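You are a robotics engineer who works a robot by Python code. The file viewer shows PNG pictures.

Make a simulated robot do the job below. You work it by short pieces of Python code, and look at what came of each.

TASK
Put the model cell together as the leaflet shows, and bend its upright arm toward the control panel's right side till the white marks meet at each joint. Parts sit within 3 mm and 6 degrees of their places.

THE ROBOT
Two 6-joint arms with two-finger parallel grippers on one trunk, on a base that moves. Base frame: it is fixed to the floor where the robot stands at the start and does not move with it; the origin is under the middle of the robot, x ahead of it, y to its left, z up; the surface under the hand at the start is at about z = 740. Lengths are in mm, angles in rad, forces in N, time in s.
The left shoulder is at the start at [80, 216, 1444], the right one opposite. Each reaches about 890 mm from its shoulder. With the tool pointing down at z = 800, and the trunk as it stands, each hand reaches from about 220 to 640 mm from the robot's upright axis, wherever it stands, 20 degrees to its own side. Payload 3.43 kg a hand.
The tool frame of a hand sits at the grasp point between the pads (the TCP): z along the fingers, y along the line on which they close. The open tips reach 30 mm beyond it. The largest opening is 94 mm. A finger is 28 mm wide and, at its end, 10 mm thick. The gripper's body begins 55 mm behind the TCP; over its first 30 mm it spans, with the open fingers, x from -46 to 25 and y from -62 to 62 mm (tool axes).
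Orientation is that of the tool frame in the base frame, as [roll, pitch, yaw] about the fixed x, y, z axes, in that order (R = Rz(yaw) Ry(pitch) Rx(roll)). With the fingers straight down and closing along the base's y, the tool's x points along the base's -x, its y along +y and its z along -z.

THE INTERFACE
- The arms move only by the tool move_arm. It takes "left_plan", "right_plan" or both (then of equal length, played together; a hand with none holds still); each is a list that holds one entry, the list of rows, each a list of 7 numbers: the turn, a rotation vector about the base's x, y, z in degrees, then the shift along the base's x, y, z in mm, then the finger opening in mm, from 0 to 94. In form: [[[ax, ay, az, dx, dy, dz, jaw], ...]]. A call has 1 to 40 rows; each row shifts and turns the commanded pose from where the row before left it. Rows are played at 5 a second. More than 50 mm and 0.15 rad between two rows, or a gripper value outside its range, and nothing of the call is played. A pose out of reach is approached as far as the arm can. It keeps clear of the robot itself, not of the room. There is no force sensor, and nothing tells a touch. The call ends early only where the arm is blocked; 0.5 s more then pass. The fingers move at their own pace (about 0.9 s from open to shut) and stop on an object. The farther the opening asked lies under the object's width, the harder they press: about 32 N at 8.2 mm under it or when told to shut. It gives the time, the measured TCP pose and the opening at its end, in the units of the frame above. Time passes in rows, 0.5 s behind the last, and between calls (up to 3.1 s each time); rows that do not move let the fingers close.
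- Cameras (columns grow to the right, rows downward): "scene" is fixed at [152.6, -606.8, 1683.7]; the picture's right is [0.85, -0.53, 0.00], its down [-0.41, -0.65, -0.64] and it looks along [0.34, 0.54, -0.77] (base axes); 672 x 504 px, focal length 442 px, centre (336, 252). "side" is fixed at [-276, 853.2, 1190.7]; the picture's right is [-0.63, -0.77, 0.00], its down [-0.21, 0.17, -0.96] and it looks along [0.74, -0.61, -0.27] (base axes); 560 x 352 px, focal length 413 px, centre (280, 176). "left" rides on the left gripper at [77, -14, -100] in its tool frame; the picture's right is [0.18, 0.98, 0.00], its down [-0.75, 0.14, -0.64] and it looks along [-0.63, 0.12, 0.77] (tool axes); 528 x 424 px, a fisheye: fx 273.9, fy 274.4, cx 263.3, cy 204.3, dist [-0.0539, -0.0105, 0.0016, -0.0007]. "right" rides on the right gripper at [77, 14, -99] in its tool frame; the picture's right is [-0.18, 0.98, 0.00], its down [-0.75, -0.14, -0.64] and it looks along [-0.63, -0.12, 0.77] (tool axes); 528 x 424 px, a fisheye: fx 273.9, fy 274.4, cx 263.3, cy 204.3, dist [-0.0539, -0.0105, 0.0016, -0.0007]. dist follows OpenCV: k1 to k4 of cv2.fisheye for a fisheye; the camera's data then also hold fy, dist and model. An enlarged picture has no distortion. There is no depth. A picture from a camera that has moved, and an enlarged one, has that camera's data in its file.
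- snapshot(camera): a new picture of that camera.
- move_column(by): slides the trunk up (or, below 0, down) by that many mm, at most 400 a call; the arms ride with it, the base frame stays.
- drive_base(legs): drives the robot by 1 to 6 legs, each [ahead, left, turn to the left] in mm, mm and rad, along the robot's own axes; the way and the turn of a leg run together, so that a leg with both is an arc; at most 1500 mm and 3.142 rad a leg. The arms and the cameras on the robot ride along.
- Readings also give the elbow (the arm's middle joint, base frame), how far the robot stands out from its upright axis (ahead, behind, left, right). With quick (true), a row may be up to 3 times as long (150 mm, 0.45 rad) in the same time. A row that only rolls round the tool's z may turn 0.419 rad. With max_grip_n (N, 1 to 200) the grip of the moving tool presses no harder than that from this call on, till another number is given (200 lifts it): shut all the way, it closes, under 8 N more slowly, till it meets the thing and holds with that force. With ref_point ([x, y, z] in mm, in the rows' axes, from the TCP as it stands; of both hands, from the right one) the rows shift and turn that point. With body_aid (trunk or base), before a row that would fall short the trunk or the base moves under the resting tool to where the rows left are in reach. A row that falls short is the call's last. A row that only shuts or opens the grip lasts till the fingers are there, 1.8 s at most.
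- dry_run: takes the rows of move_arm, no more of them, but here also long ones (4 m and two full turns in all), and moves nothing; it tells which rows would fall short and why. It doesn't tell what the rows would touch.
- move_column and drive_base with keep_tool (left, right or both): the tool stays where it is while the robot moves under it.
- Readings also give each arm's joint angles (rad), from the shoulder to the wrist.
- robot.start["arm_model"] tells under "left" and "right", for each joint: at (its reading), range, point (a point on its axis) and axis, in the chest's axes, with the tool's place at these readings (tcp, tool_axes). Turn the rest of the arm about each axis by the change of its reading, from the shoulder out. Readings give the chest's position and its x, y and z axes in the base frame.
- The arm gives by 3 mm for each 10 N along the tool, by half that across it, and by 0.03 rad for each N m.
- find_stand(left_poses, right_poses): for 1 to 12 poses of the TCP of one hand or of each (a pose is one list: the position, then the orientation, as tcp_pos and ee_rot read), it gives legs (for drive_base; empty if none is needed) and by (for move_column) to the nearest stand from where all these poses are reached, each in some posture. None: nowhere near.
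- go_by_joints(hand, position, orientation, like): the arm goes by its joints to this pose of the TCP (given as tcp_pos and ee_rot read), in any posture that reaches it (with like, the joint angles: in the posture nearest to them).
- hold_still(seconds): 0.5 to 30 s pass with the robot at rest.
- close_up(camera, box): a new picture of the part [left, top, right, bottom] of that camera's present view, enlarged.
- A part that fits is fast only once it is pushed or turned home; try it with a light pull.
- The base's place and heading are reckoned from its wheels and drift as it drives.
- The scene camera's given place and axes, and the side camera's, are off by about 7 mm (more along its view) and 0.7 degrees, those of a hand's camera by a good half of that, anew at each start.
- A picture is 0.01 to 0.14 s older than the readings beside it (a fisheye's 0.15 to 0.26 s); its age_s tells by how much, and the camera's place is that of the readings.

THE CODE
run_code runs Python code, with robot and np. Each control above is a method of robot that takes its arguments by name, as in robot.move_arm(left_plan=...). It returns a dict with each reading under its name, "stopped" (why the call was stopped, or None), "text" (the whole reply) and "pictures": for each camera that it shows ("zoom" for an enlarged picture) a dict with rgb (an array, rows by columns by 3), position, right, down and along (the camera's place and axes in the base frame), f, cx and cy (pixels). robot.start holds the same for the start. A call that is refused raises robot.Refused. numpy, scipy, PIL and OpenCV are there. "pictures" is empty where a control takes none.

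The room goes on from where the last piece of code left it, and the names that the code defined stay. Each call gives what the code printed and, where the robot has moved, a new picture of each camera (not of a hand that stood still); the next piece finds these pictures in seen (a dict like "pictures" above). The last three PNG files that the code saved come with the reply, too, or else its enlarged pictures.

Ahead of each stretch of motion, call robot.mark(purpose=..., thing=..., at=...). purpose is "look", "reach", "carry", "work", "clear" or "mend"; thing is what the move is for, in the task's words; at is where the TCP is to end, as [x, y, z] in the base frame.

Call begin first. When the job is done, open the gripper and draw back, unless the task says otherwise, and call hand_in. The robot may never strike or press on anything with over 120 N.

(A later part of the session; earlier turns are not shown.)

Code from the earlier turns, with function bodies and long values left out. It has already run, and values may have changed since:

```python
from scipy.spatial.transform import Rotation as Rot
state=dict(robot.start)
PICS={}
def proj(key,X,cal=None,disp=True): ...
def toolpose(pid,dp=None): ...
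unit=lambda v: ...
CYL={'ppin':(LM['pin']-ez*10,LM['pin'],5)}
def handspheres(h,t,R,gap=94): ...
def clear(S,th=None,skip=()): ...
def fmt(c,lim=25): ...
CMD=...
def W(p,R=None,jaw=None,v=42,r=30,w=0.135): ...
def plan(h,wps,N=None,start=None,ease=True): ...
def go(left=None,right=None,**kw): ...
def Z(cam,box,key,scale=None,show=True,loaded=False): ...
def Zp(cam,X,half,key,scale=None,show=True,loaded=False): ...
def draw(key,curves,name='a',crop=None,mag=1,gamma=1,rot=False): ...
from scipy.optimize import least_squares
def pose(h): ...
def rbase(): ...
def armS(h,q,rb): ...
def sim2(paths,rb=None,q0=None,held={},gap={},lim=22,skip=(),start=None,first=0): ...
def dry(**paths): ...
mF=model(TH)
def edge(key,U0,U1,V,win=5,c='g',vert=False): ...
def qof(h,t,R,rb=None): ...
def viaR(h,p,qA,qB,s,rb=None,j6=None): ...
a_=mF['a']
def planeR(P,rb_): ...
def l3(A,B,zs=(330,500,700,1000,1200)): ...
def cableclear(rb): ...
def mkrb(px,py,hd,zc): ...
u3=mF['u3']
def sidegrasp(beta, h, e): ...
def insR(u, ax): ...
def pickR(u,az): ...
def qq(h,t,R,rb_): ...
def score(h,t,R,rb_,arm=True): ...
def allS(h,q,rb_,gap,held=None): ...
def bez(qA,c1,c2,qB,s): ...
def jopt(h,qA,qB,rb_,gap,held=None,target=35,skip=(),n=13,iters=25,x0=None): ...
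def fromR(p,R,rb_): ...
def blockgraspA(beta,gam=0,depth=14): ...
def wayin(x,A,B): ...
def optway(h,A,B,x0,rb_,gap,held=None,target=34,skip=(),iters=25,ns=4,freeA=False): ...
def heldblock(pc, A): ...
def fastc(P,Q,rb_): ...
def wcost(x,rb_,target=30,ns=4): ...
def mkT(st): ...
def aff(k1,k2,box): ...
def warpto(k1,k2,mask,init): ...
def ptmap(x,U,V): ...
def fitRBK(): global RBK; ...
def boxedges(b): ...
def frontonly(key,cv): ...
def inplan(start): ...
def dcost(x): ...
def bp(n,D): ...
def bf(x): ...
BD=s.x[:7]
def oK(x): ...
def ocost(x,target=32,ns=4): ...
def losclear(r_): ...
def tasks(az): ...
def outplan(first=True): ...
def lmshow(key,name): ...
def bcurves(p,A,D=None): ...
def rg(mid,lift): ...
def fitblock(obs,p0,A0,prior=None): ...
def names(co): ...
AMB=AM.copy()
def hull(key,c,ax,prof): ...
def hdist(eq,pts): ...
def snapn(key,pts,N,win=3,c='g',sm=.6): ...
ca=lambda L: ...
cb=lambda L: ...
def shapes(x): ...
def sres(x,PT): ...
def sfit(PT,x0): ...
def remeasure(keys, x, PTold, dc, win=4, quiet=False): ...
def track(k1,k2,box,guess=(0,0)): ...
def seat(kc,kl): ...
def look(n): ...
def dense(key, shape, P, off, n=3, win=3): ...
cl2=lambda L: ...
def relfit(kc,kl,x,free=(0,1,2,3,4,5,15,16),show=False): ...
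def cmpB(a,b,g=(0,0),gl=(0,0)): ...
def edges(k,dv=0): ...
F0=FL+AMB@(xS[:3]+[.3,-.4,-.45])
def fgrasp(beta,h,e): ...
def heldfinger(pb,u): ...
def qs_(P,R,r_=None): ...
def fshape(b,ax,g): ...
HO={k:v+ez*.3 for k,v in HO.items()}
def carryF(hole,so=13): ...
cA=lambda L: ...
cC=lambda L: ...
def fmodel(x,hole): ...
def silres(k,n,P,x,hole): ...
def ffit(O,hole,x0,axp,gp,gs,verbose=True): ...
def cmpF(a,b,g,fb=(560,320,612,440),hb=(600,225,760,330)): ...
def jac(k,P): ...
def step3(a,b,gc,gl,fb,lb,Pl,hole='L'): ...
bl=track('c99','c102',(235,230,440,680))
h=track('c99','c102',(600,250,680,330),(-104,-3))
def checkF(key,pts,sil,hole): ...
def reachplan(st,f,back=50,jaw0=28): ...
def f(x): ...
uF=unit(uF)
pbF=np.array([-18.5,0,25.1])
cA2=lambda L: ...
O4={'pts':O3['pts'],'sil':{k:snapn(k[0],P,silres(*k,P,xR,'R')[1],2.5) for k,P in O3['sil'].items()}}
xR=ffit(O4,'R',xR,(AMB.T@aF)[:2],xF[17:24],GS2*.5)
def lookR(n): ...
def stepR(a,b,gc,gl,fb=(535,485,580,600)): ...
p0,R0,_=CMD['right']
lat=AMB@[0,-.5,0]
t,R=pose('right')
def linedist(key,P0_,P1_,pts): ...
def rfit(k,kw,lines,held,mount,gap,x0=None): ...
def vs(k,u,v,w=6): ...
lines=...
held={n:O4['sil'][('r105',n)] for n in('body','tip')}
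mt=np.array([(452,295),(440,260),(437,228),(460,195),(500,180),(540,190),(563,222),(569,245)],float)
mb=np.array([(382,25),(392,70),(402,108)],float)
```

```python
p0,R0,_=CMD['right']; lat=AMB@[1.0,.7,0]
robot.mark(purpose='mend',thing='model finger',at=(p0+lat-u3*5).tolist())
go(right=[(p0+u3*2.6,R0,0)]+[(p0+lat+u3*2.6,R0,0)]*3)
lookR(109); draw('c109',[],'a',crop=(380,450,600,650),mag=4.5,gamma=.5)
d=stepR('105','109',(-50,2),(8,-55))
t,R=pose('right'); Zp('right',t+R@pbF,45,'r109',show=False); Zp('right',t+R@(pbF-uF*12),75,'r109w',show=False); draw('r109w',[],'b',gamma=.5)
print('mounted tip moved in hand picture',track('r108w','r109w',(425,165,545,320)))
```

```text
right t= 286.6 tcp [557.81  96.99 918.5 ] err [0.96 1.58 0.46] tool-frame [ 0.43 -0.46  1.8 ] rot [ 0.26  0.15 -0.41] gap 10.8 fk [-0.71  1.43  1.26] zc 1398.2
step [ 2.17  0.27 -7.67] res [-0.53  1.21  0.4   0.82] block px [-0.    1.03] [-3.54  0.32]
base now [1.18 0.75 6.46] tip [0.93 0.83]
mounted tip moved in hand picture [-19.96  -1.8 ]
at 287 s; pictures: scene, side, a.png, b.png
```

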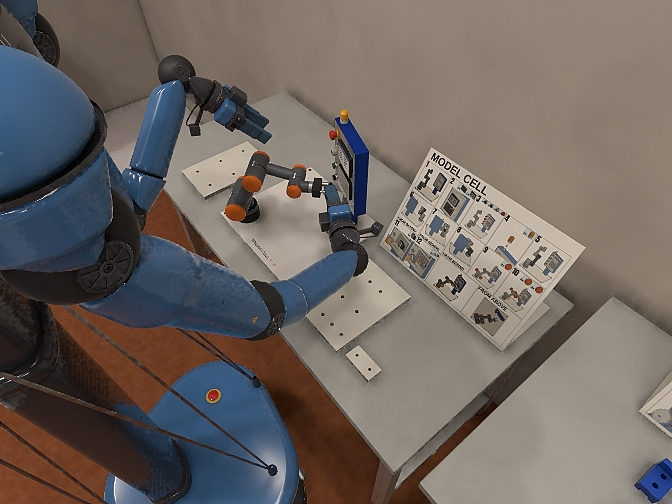

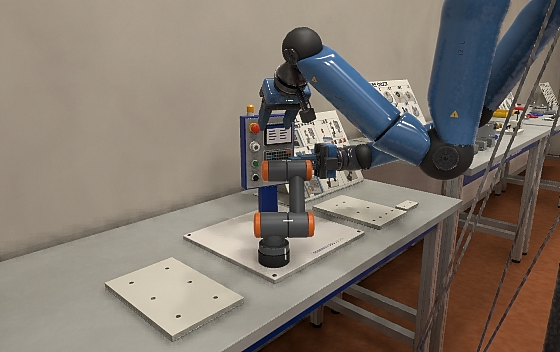

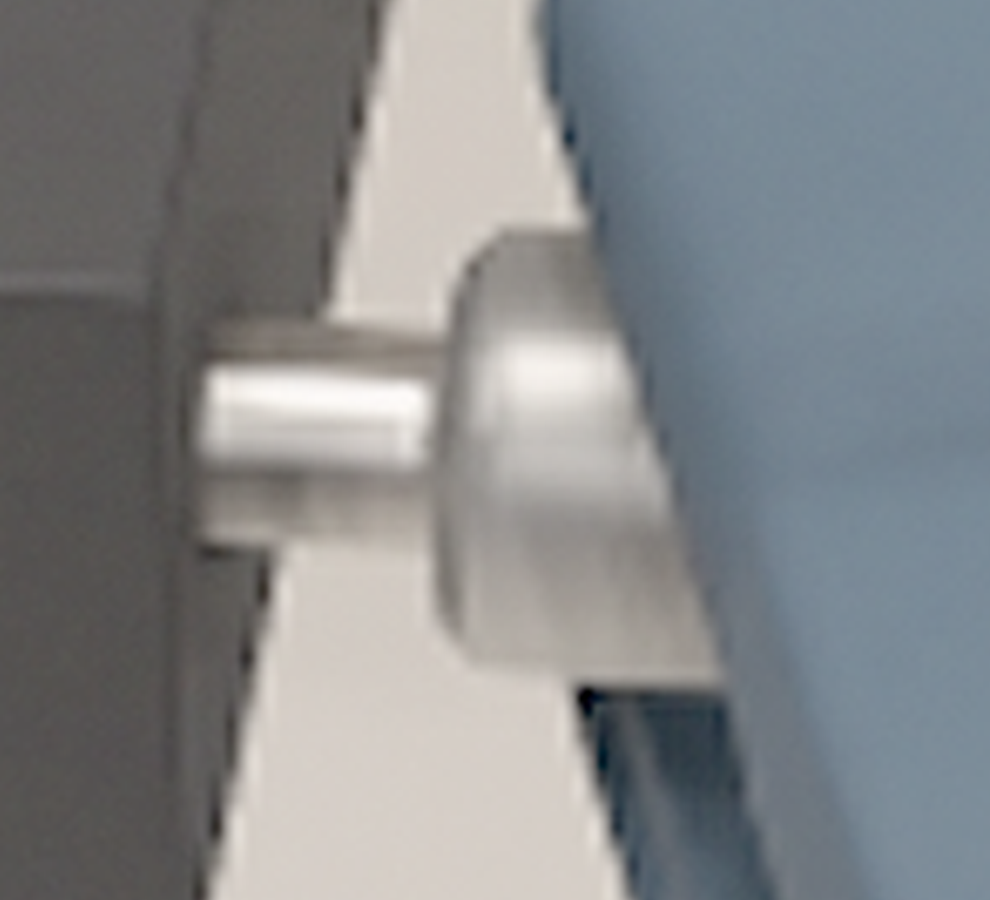

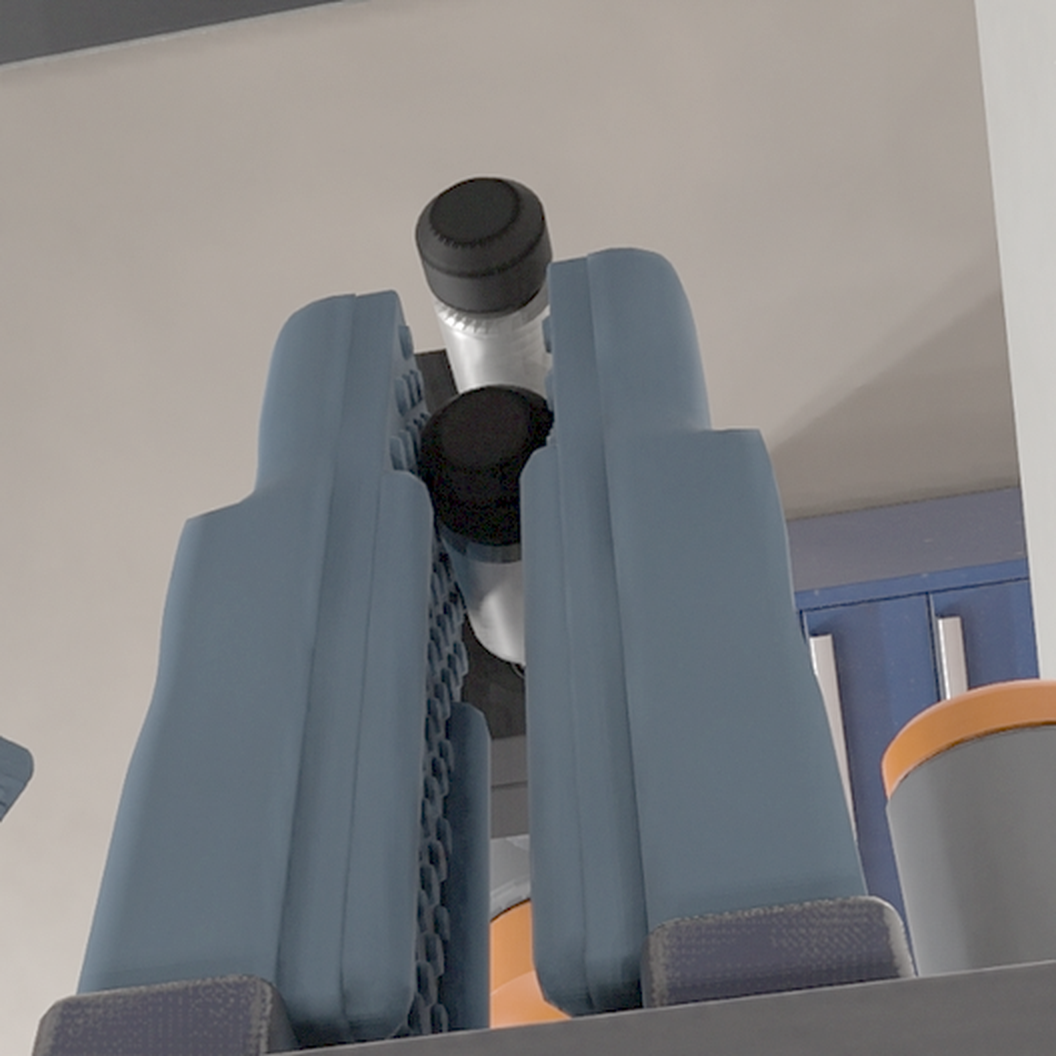

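```python
p0,R0,_=CMD['right']; lat=AMB@[-.4,-.2,0]; pS=p0+lat-u3*6.45
robot.mark(purpose='work',thing='model finger',at=pS.tolist())
go(right=[(pS+u3*4.2,R0,0),(pS+u3*2,R0,0),(pS,R0,0),(pS-u3*1.8,R0,0),(pS-u3*1.8,R0,0),(pS-u3*1.8,R0,0)])
lookR(110); bl=track('c105','c110',(235,230,410,680)); h=track('c105','c110',(560,420,640,500),(-114,3)); print(bl,h,'travel',(h-bl)[0]/8.15,'of 14.1')
draw('c110',[],'a',crop=(380,450,600,650),mag=4.5,gamma=.5); draw('c110',[],'b',gamma=.7)
```

```text
right t= 287.9 tcp [552.04 101.13 919.6 ] err [1.87 0.87 1.2 ] tool-frame [ 1.52 -1.2   1.4 ] rot [ 0.21  0.17 -0.52] gap 10.8 fk [0.8  0.71 1.95] zc 1398.1
Traceback (most recent call last):
  File "code274", line 4, in <module>
    lookR(110); bl=track('c105','c110',(235,230,410,680)); h=track('c105','c110',(560,420,640,500),(-114,3)); print(bl,h,'travel',(h-bl)[0]/8.15,'of 14.1')
                                                             ~~~~~^^^^^^^^^^^^^^^^^^^^^^^^^^^^^^^^^^^^^^^^^^
  File "code233", line 4, in track
    M=np.array([[1,0,x0_+guess[0]/s],[0,1,y0_+guess[1]/s]],np.float32); cc,M=cv2.findTransformECC(a,b,M,cv2.MOTION_TRANSLATION,(3,100,1e-5),None,3); return (M[:,2]-[x0_,y0_])*s
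                                                                             ~~~~~~~~~~~~~~~~~~~~^^^^^^^^^^^^^^^^^^^^^^^^^^^^^^^^^^^^^^^^^^^^^^^^^^
cv2.error: OpenCV(4.12.0) /io/opencv/modules/video/src/ecc.cpp:589: error: (-7:Iterations do not converge) The algorithm stopped before its convergence. The correlation is going to be minimized. Images may be uncorrelated or non-overlapped in function 'findTransformECC'
at 288 s; pictures: scene, right, side, 605_zoom.png, 606_zoom.png
```

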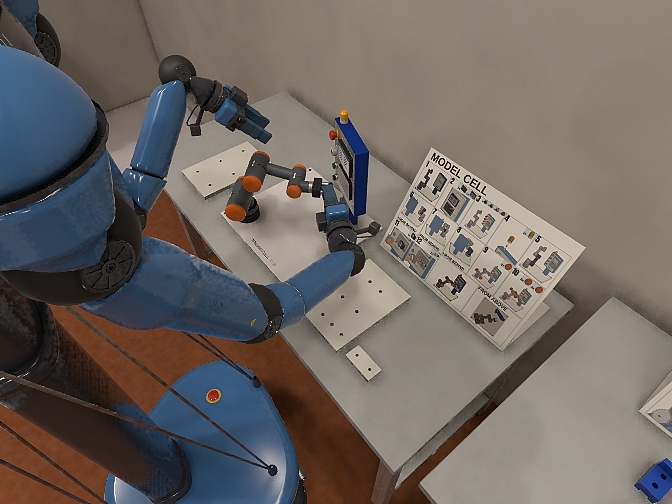

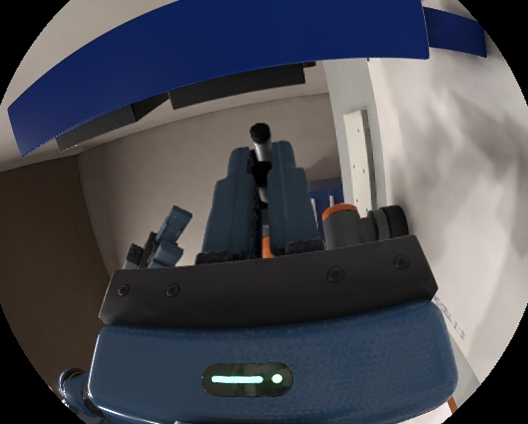

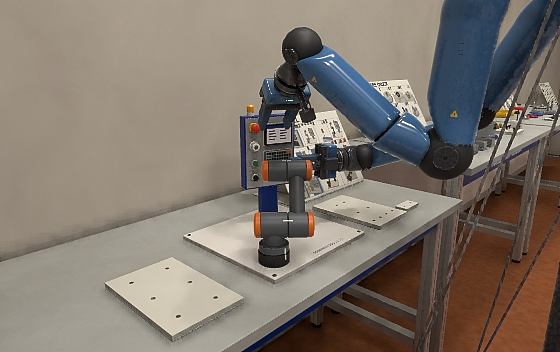

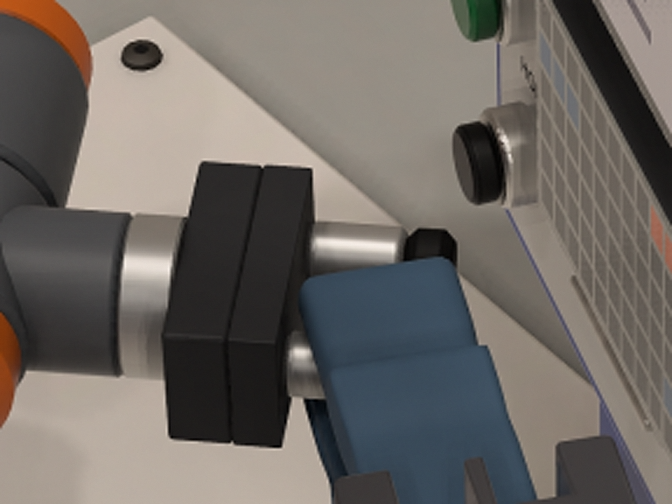

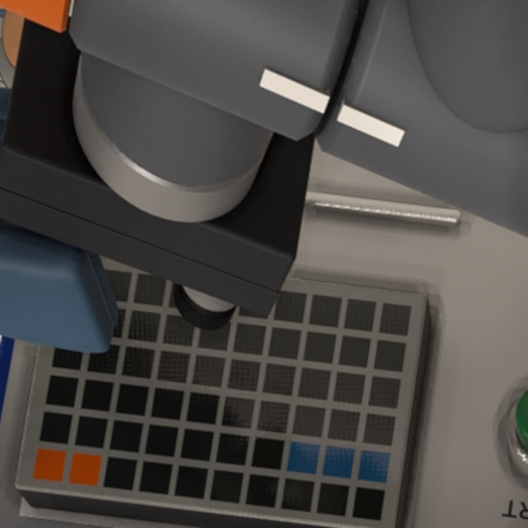

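```python
bl=track('c105','c110',(235,230,410,680)); h=track('c105','c110',(600,500,860,600),(-115,3)); print(bl,h,'travel',(h-bl)[0]/8.2,'of 14.1')
draw('c110',[],'a',crop=(380,290,700,650),mag=3,gamma=.5)
```

```text
[-0.17  0.91] [-117.67    4.78] travel -14.32908314030345 of 14.1
at 288 s; pictures: a.png
```

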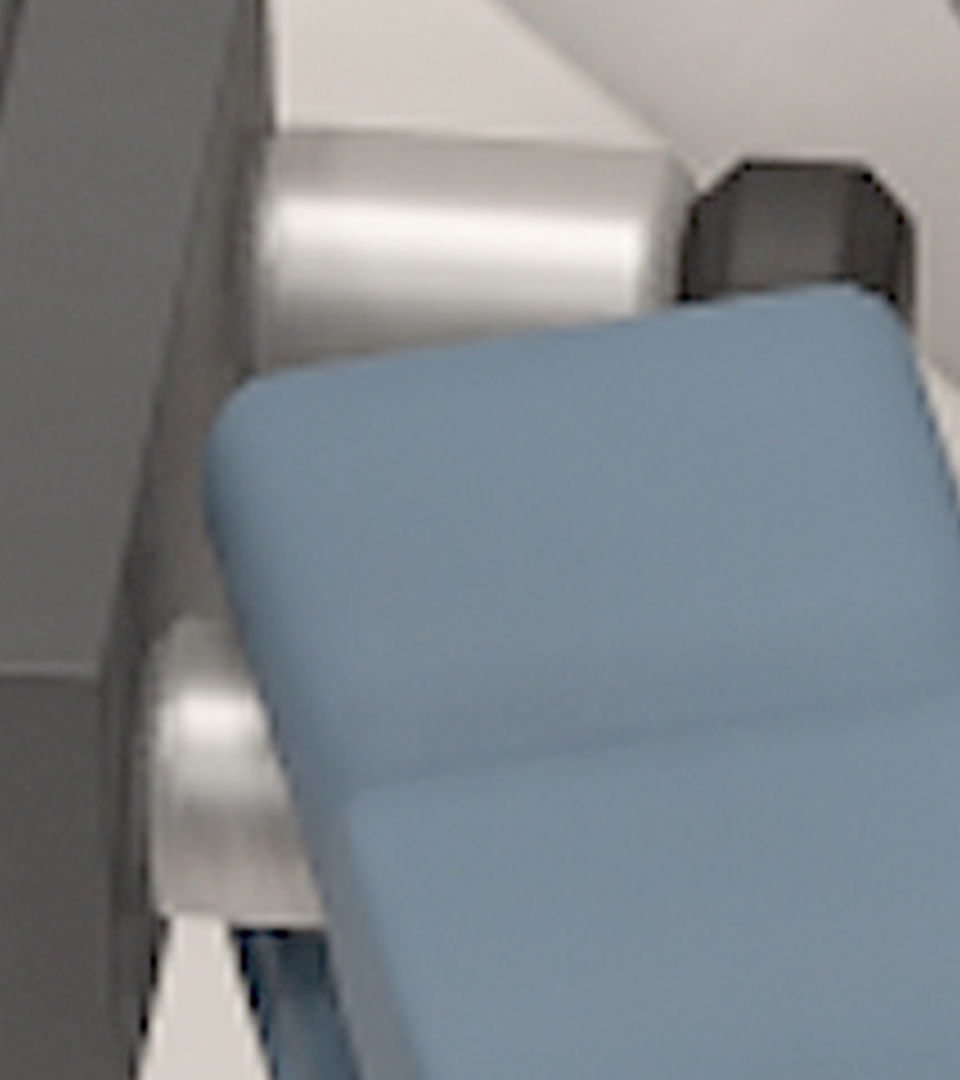

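```python
robot.mark(purpose='clear',thing='model finger',at=(pS-a_*40).tolist())
pE=pS-u3*.7
go(right=[(pE,R0,0),(pE,R0,30)])
lookR(111); t,R=pose('right'); Zp('right',t+R@pbF,65,'r111',show=False)
print('block',track('c110','c111',(235,230,410,680)),'left finger',track('c110','c111',(465,320,600,345)))
draw('c111',[],'a',gamma=.7); draw('r111',[],'b',gamma=.5)
```

```text
right t= 288.8 tcp [551.14 100.74 919.5 ] err [0.09 1.14 1.1 ] tool-frame [-0.26 -1.1   1.11] rot [ 0.25  0.1  -0.41] gap 30.1 fk [0.65 1.81 2.82] zc 1398.1
block [ 0.03 -0.24] left finger [-2.59 -1.47]
at 289 s; pictures: scene, right, side, a.png, b.png
```

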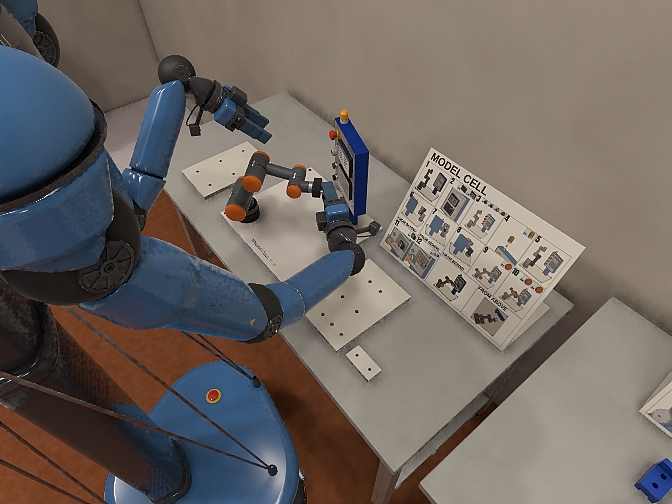

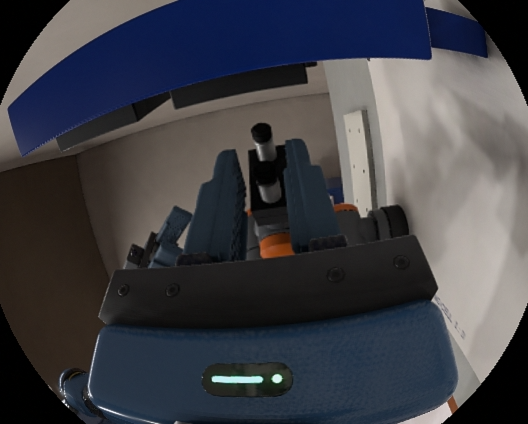

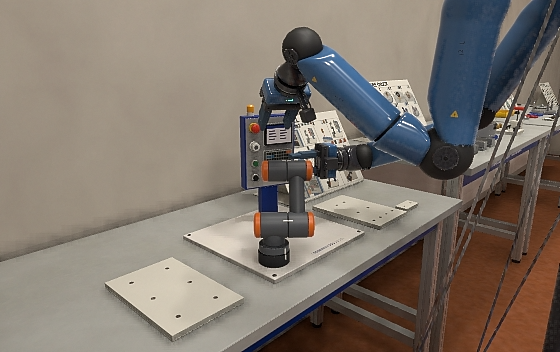

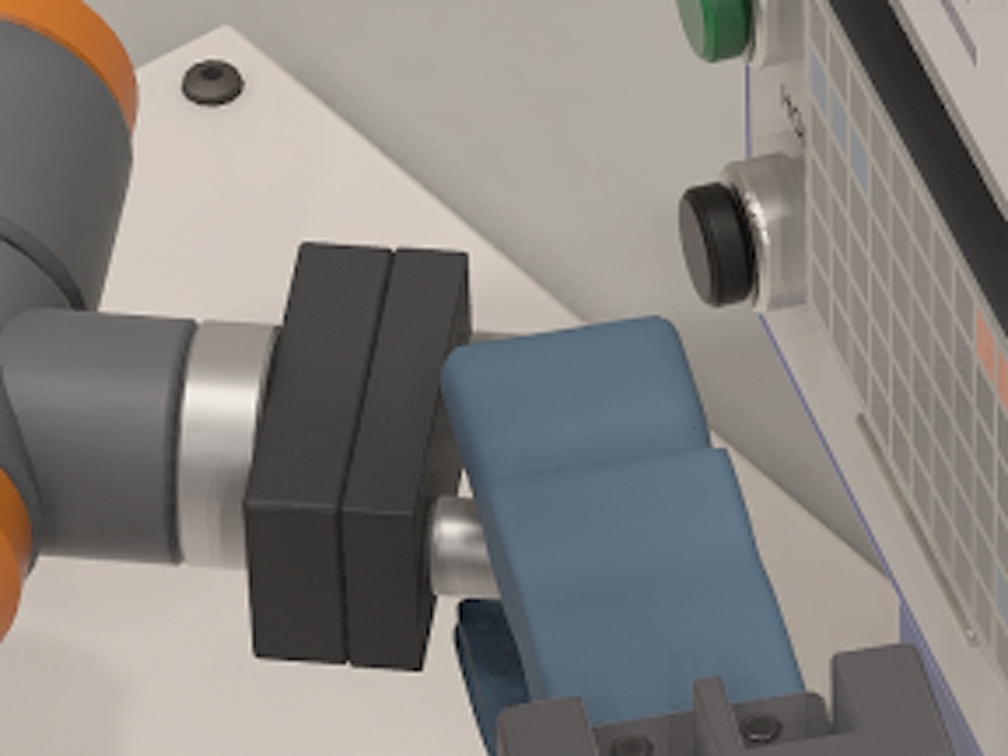

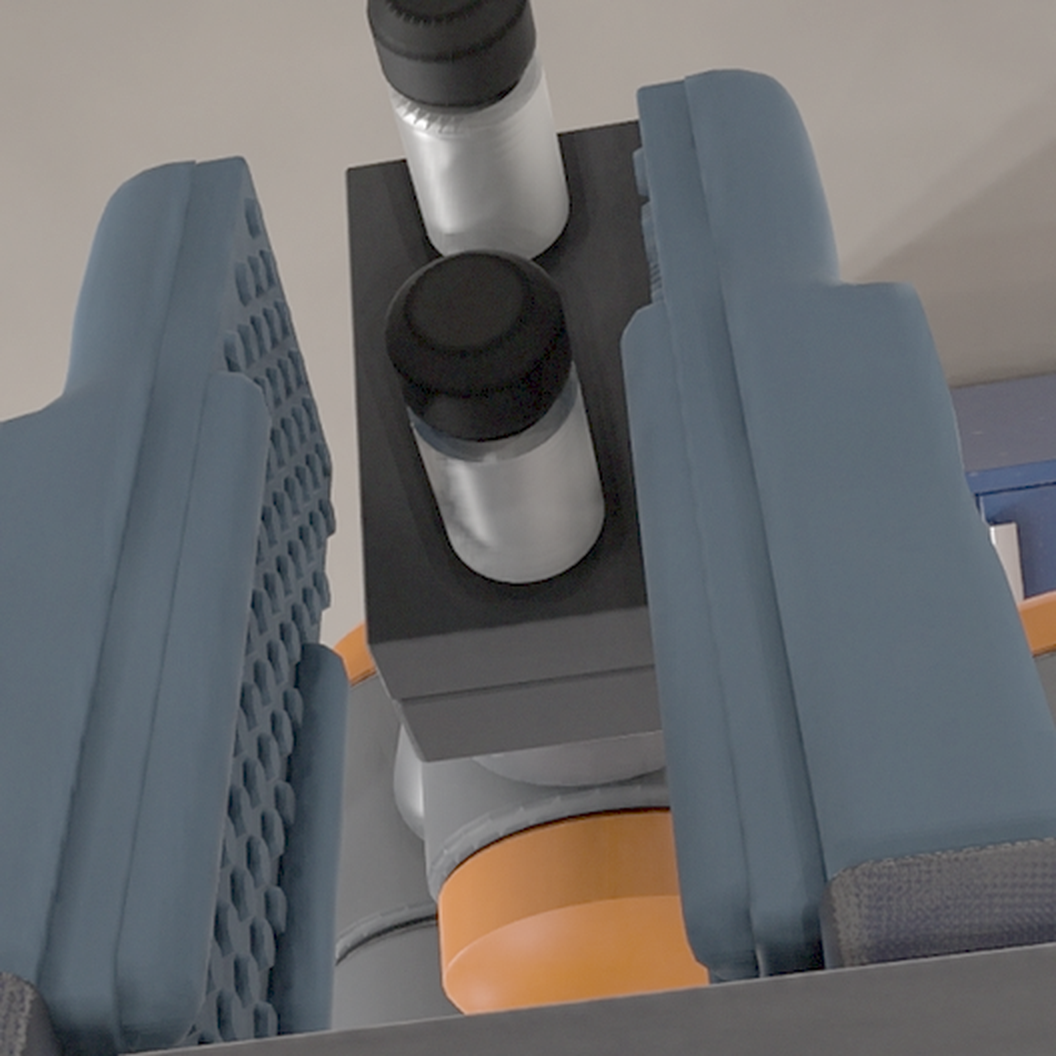

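```python
pts=dict(tNL=(346,170),tNR=(369,643),bNR=(421,761))
checkF('r111',pts,{'body':[(420,450),(438,505),(457,552),(490,578),(528,583),(574,565),(603,522),(598,470),(583,405)],'tip':[(402,390),(387,345),(390,305),(420,268),(470,251),(520,257),(553,285),(569,342)]},'R')
checkF('r111',pts,{'body':[(398,125),(412,180),(428,235),(545,250),(568,205),(562,160),(546,85)],'tip':[(379,60),(369,15),(532,20),(536,50)]},'L')
Zp('side',np.r_[mF['S'][:2],815],32,'s112',show=False); draw('s112',[],'a',gamma=.8)
Z('left',[185,0,275,90],'l112',show=False); draw('l112',[],'b',gamma=.8)
Zp('scene',(mF['E']+mF['W'])/2,42,'c112',show=False); draw('c112',[],'c',gamma=.8)
```

```text
max res 0.8 sd [0.22 0.67 0.17] [0.24 0.22 0.26]
base off [ 0.19 -0.41  0.26] tilt (down,left) deg [-0.13  0.95] rms 0.49
max res 0.8 sd [0.22 0.67 0.17] [0.24 0.22 0.26]
base off [0.11 0.13 0.19] tilt (down,left) deg [ 0.31 -1.45] rms 0.52
at 289 s; pictures: a.png, b.png, c.png
```

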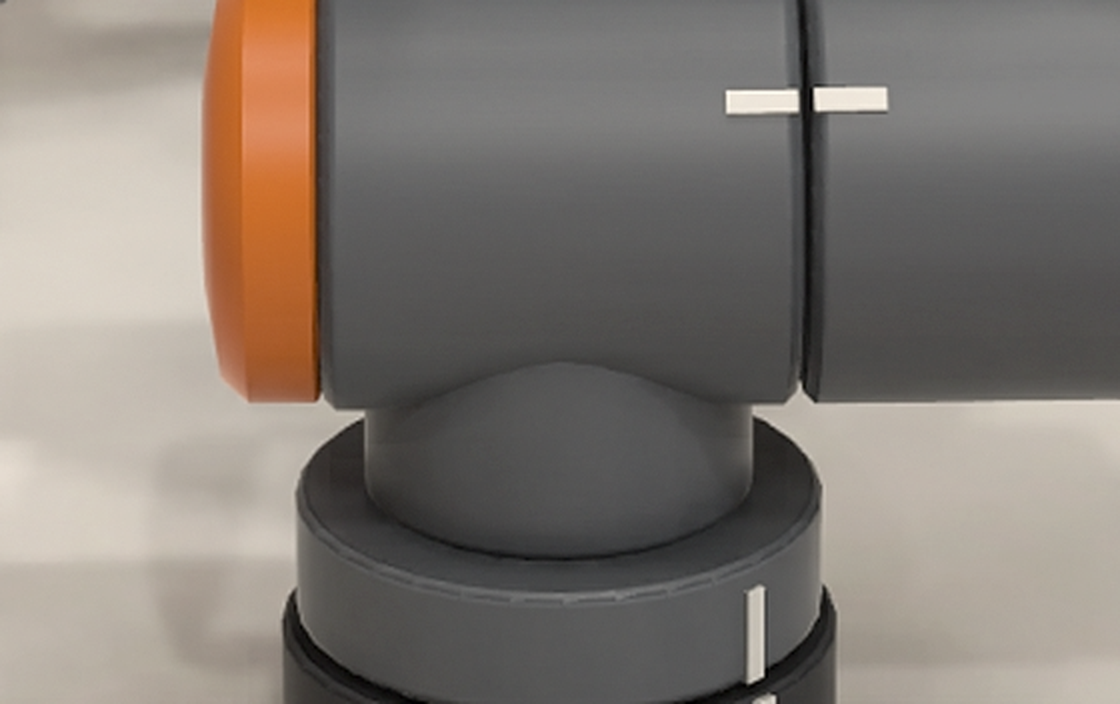

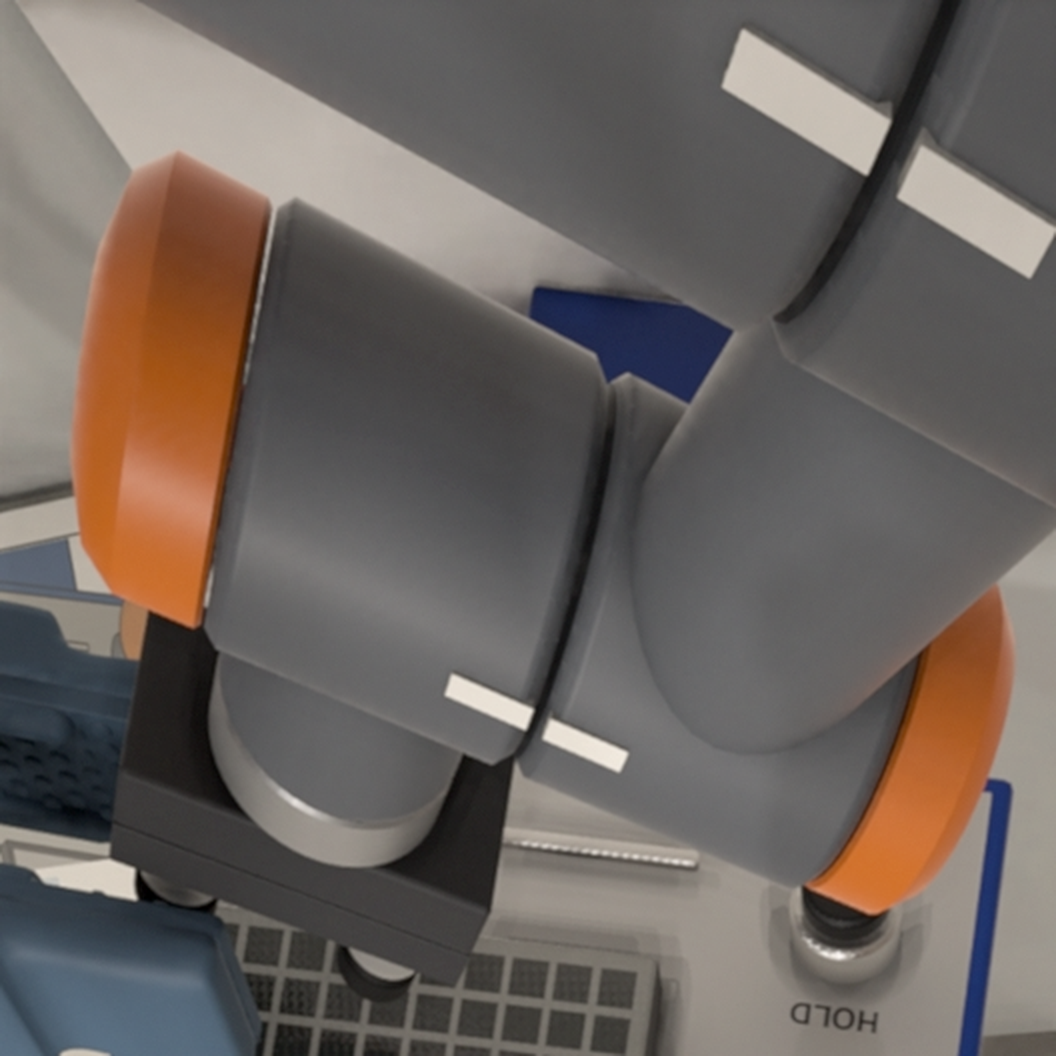

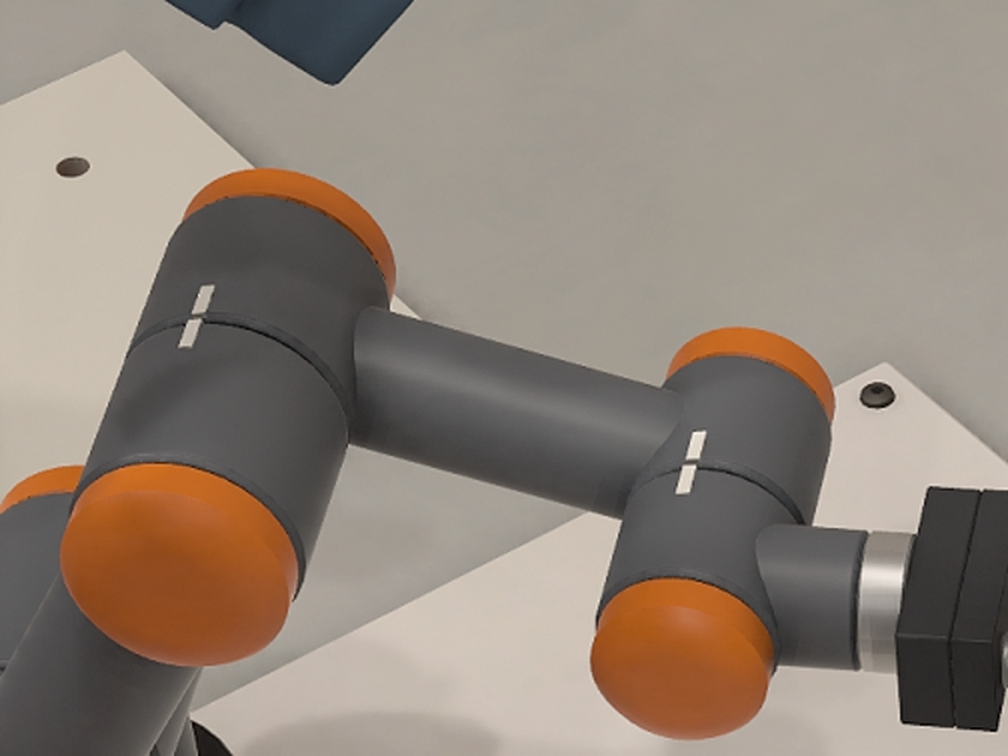

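```python
CYL['mfR']=(HO['R']+u3*1,HO['R']+u3*28,6)
p0,R0,_=CMD['right']; pl,Rl,_=CMD['left']
Rend=viaR('right',np.array([480,-70,940.]),qof('right',p0,R0),qof('right',p0,R0),0)
pr=plan('right',[W(p0-a_*48+u3*6,R0,jaw=30,v=18,r=20),W([480,-70,940],Rend,jaw=80,v=36)])
pL=plan('left',[W(pl+[-35,55,60],Rl,jaw=80,v=20)],N=len(pr))
sim2({'right':pr,'left':pL},lim=80)
robot.mark(purpose='clear',thing='model cell',at=[480,-70,940])
if dry(right=pr,left=pL):
    go(right=pr,left=pL)
    rb=rbase(); print({h:fmt(clear(np.r_[handspheres(h,*CMD[h]),armS(h,np.array(state[h+'_joint angles']),rb)]),150) for h in CMD})
    Zp('scene',np.array([520,200,900.]),95,'c113'); Zp('side',np.array([500,220,900.]),135,'s113'); Zp('scene',HO['L']+u3*6,24,'c113b',show=False); draw('c113b',[],'fingers',gamma=.7)
    print('block',track('c111','c113b',(235,230,410,680)),'left finger vs before',track('c104','c113b',(465,320,700,450)),track('c104','c113b',(235,230,410,680)))
```

```text
right: rows 9 ikerr 0.0 jm 0.25 dq 0.12 |j6| 0.90 q [-0.12 -0.15  1.48  1.89 -0.91  2.65] | mblock:6(finger) mfR:8(finger) mfL:27(finger) mcollar:29(finger) mpin:33(finger) stub:35(finger) kbm:40(finger) scm:49(finger) panel:49(finger) wr:52(finger) post:73(finger)
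left: rows 9 ikerr 0.1 jm 0.02 dq 0.04 |j6| 1.73 q [ 0.81  0.09  2.41  0.78 -1.98 -0.64] | el:73(finger)
   arms apart (171, 0)
every row is in reach
left t= 291.7 tcp [ 418.5   319.35 1129.  ] err [ 0.98 -0.94 -0.3 ] tool-frame [-0.66 -0.56  1.09] rot [-0.03  0.1  -0.01] gap 79.6 fk [-0.05 -1.22  0.24] zc 1398.0
right t= 291.7 tcp [481.15 -69.14 940.6 ] err [1.15 0.86 0.6 ] tool-frame [ 0.5  -0.43  1.41] rot [ 0.6   0.15 -0.48] gap 80.5 fk [-0.45  1.32  0.75] zc 1398.0
{'left': 'el:129(finger) fore:141(finger) upper:146(finger)', 'right': 'tray:125(body) ftray:134(wrist) table:135(body)'}
block [ 0.12 -0.17] left finger vs before [-0.15  0.62] [-0.09  0.49]
at 292 s; pictures: scene, right, left, side, c113.png, s113.png, fingers.png
```

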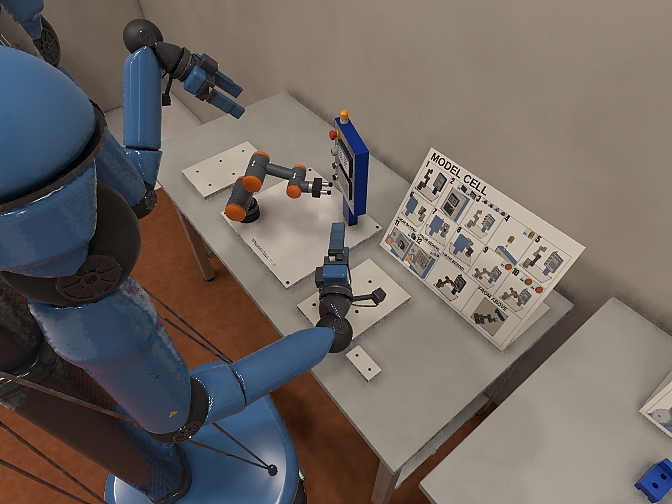

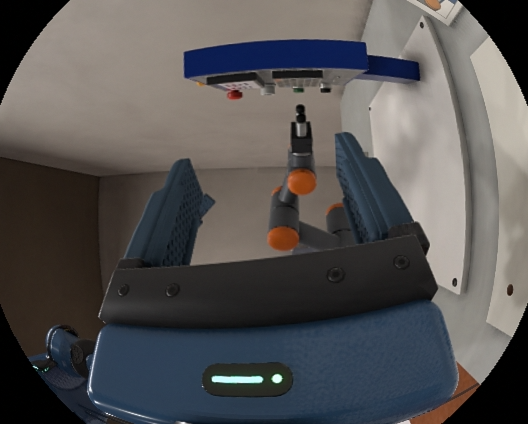

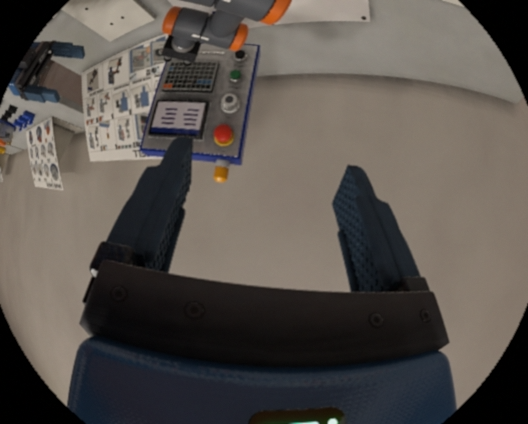

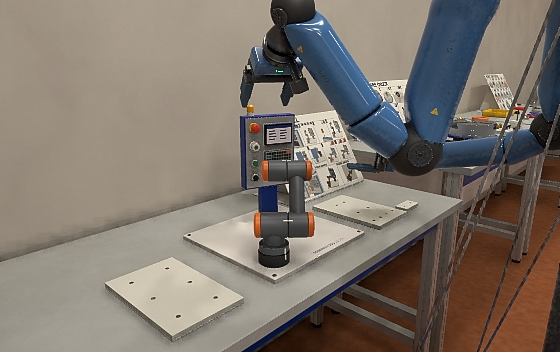

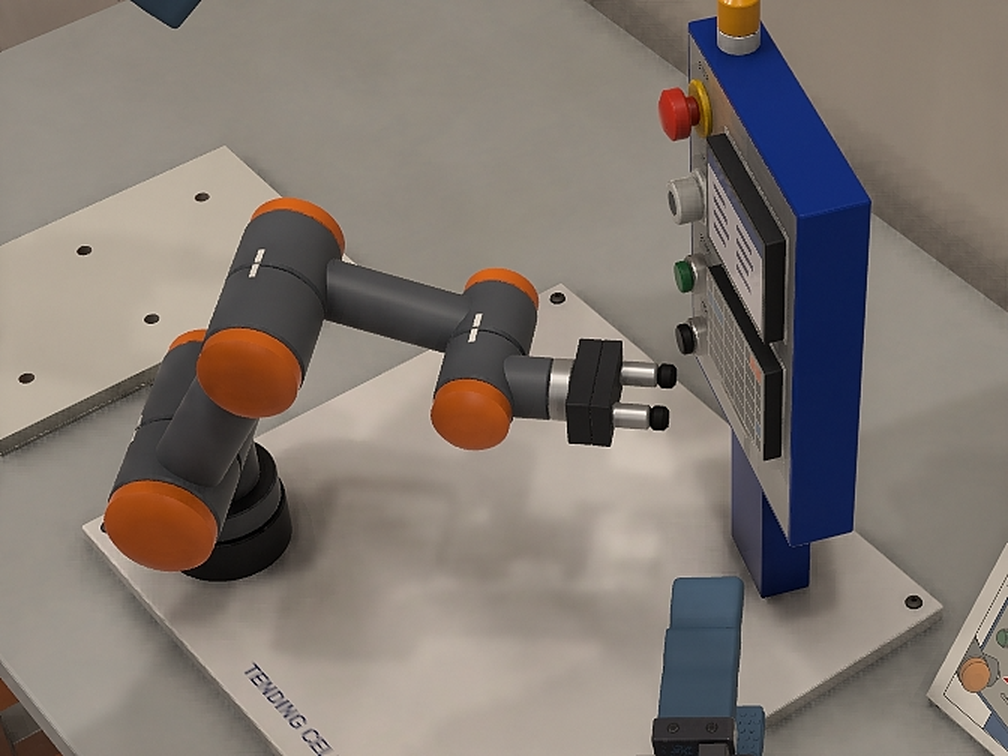

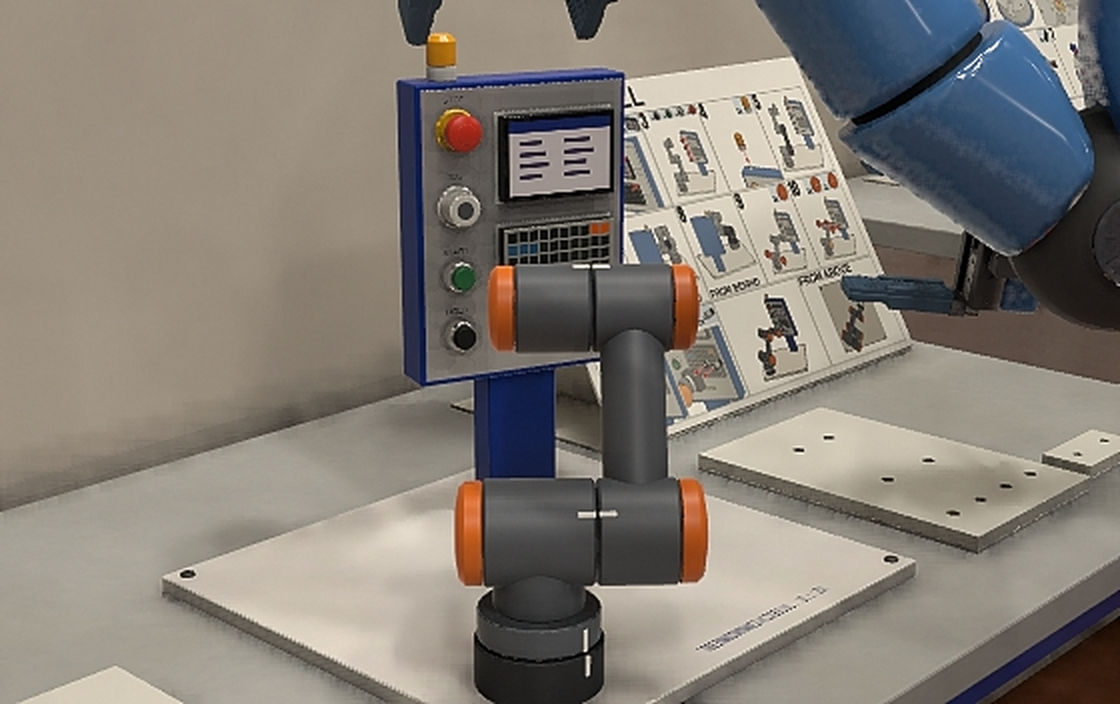

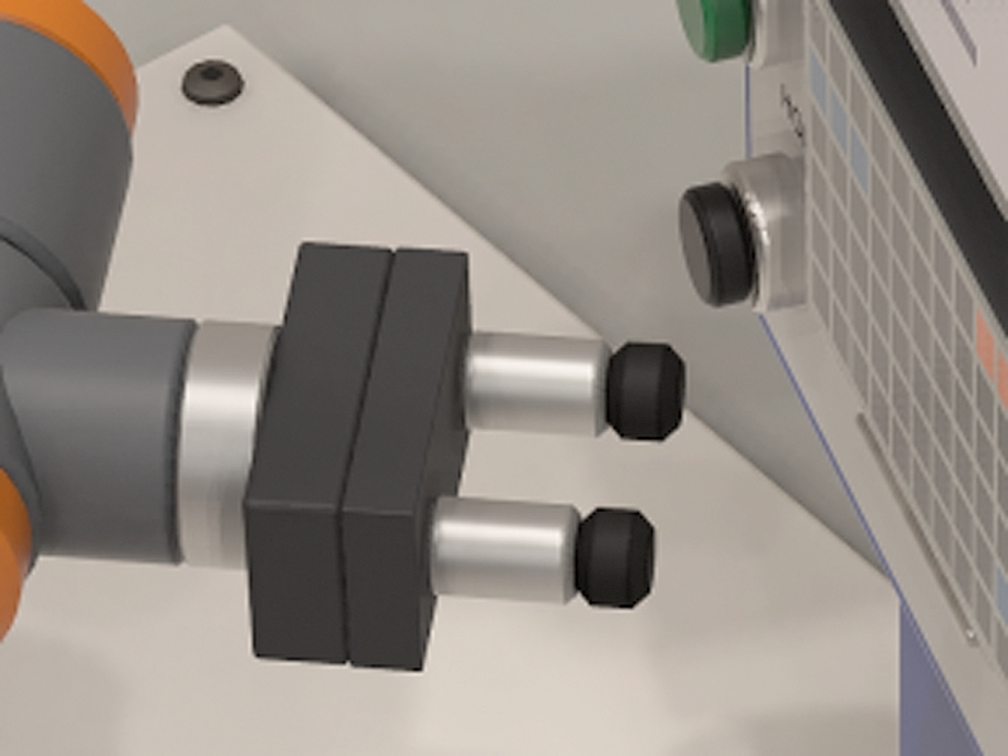

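Request:
hand_in()

```text
Handed in.
```

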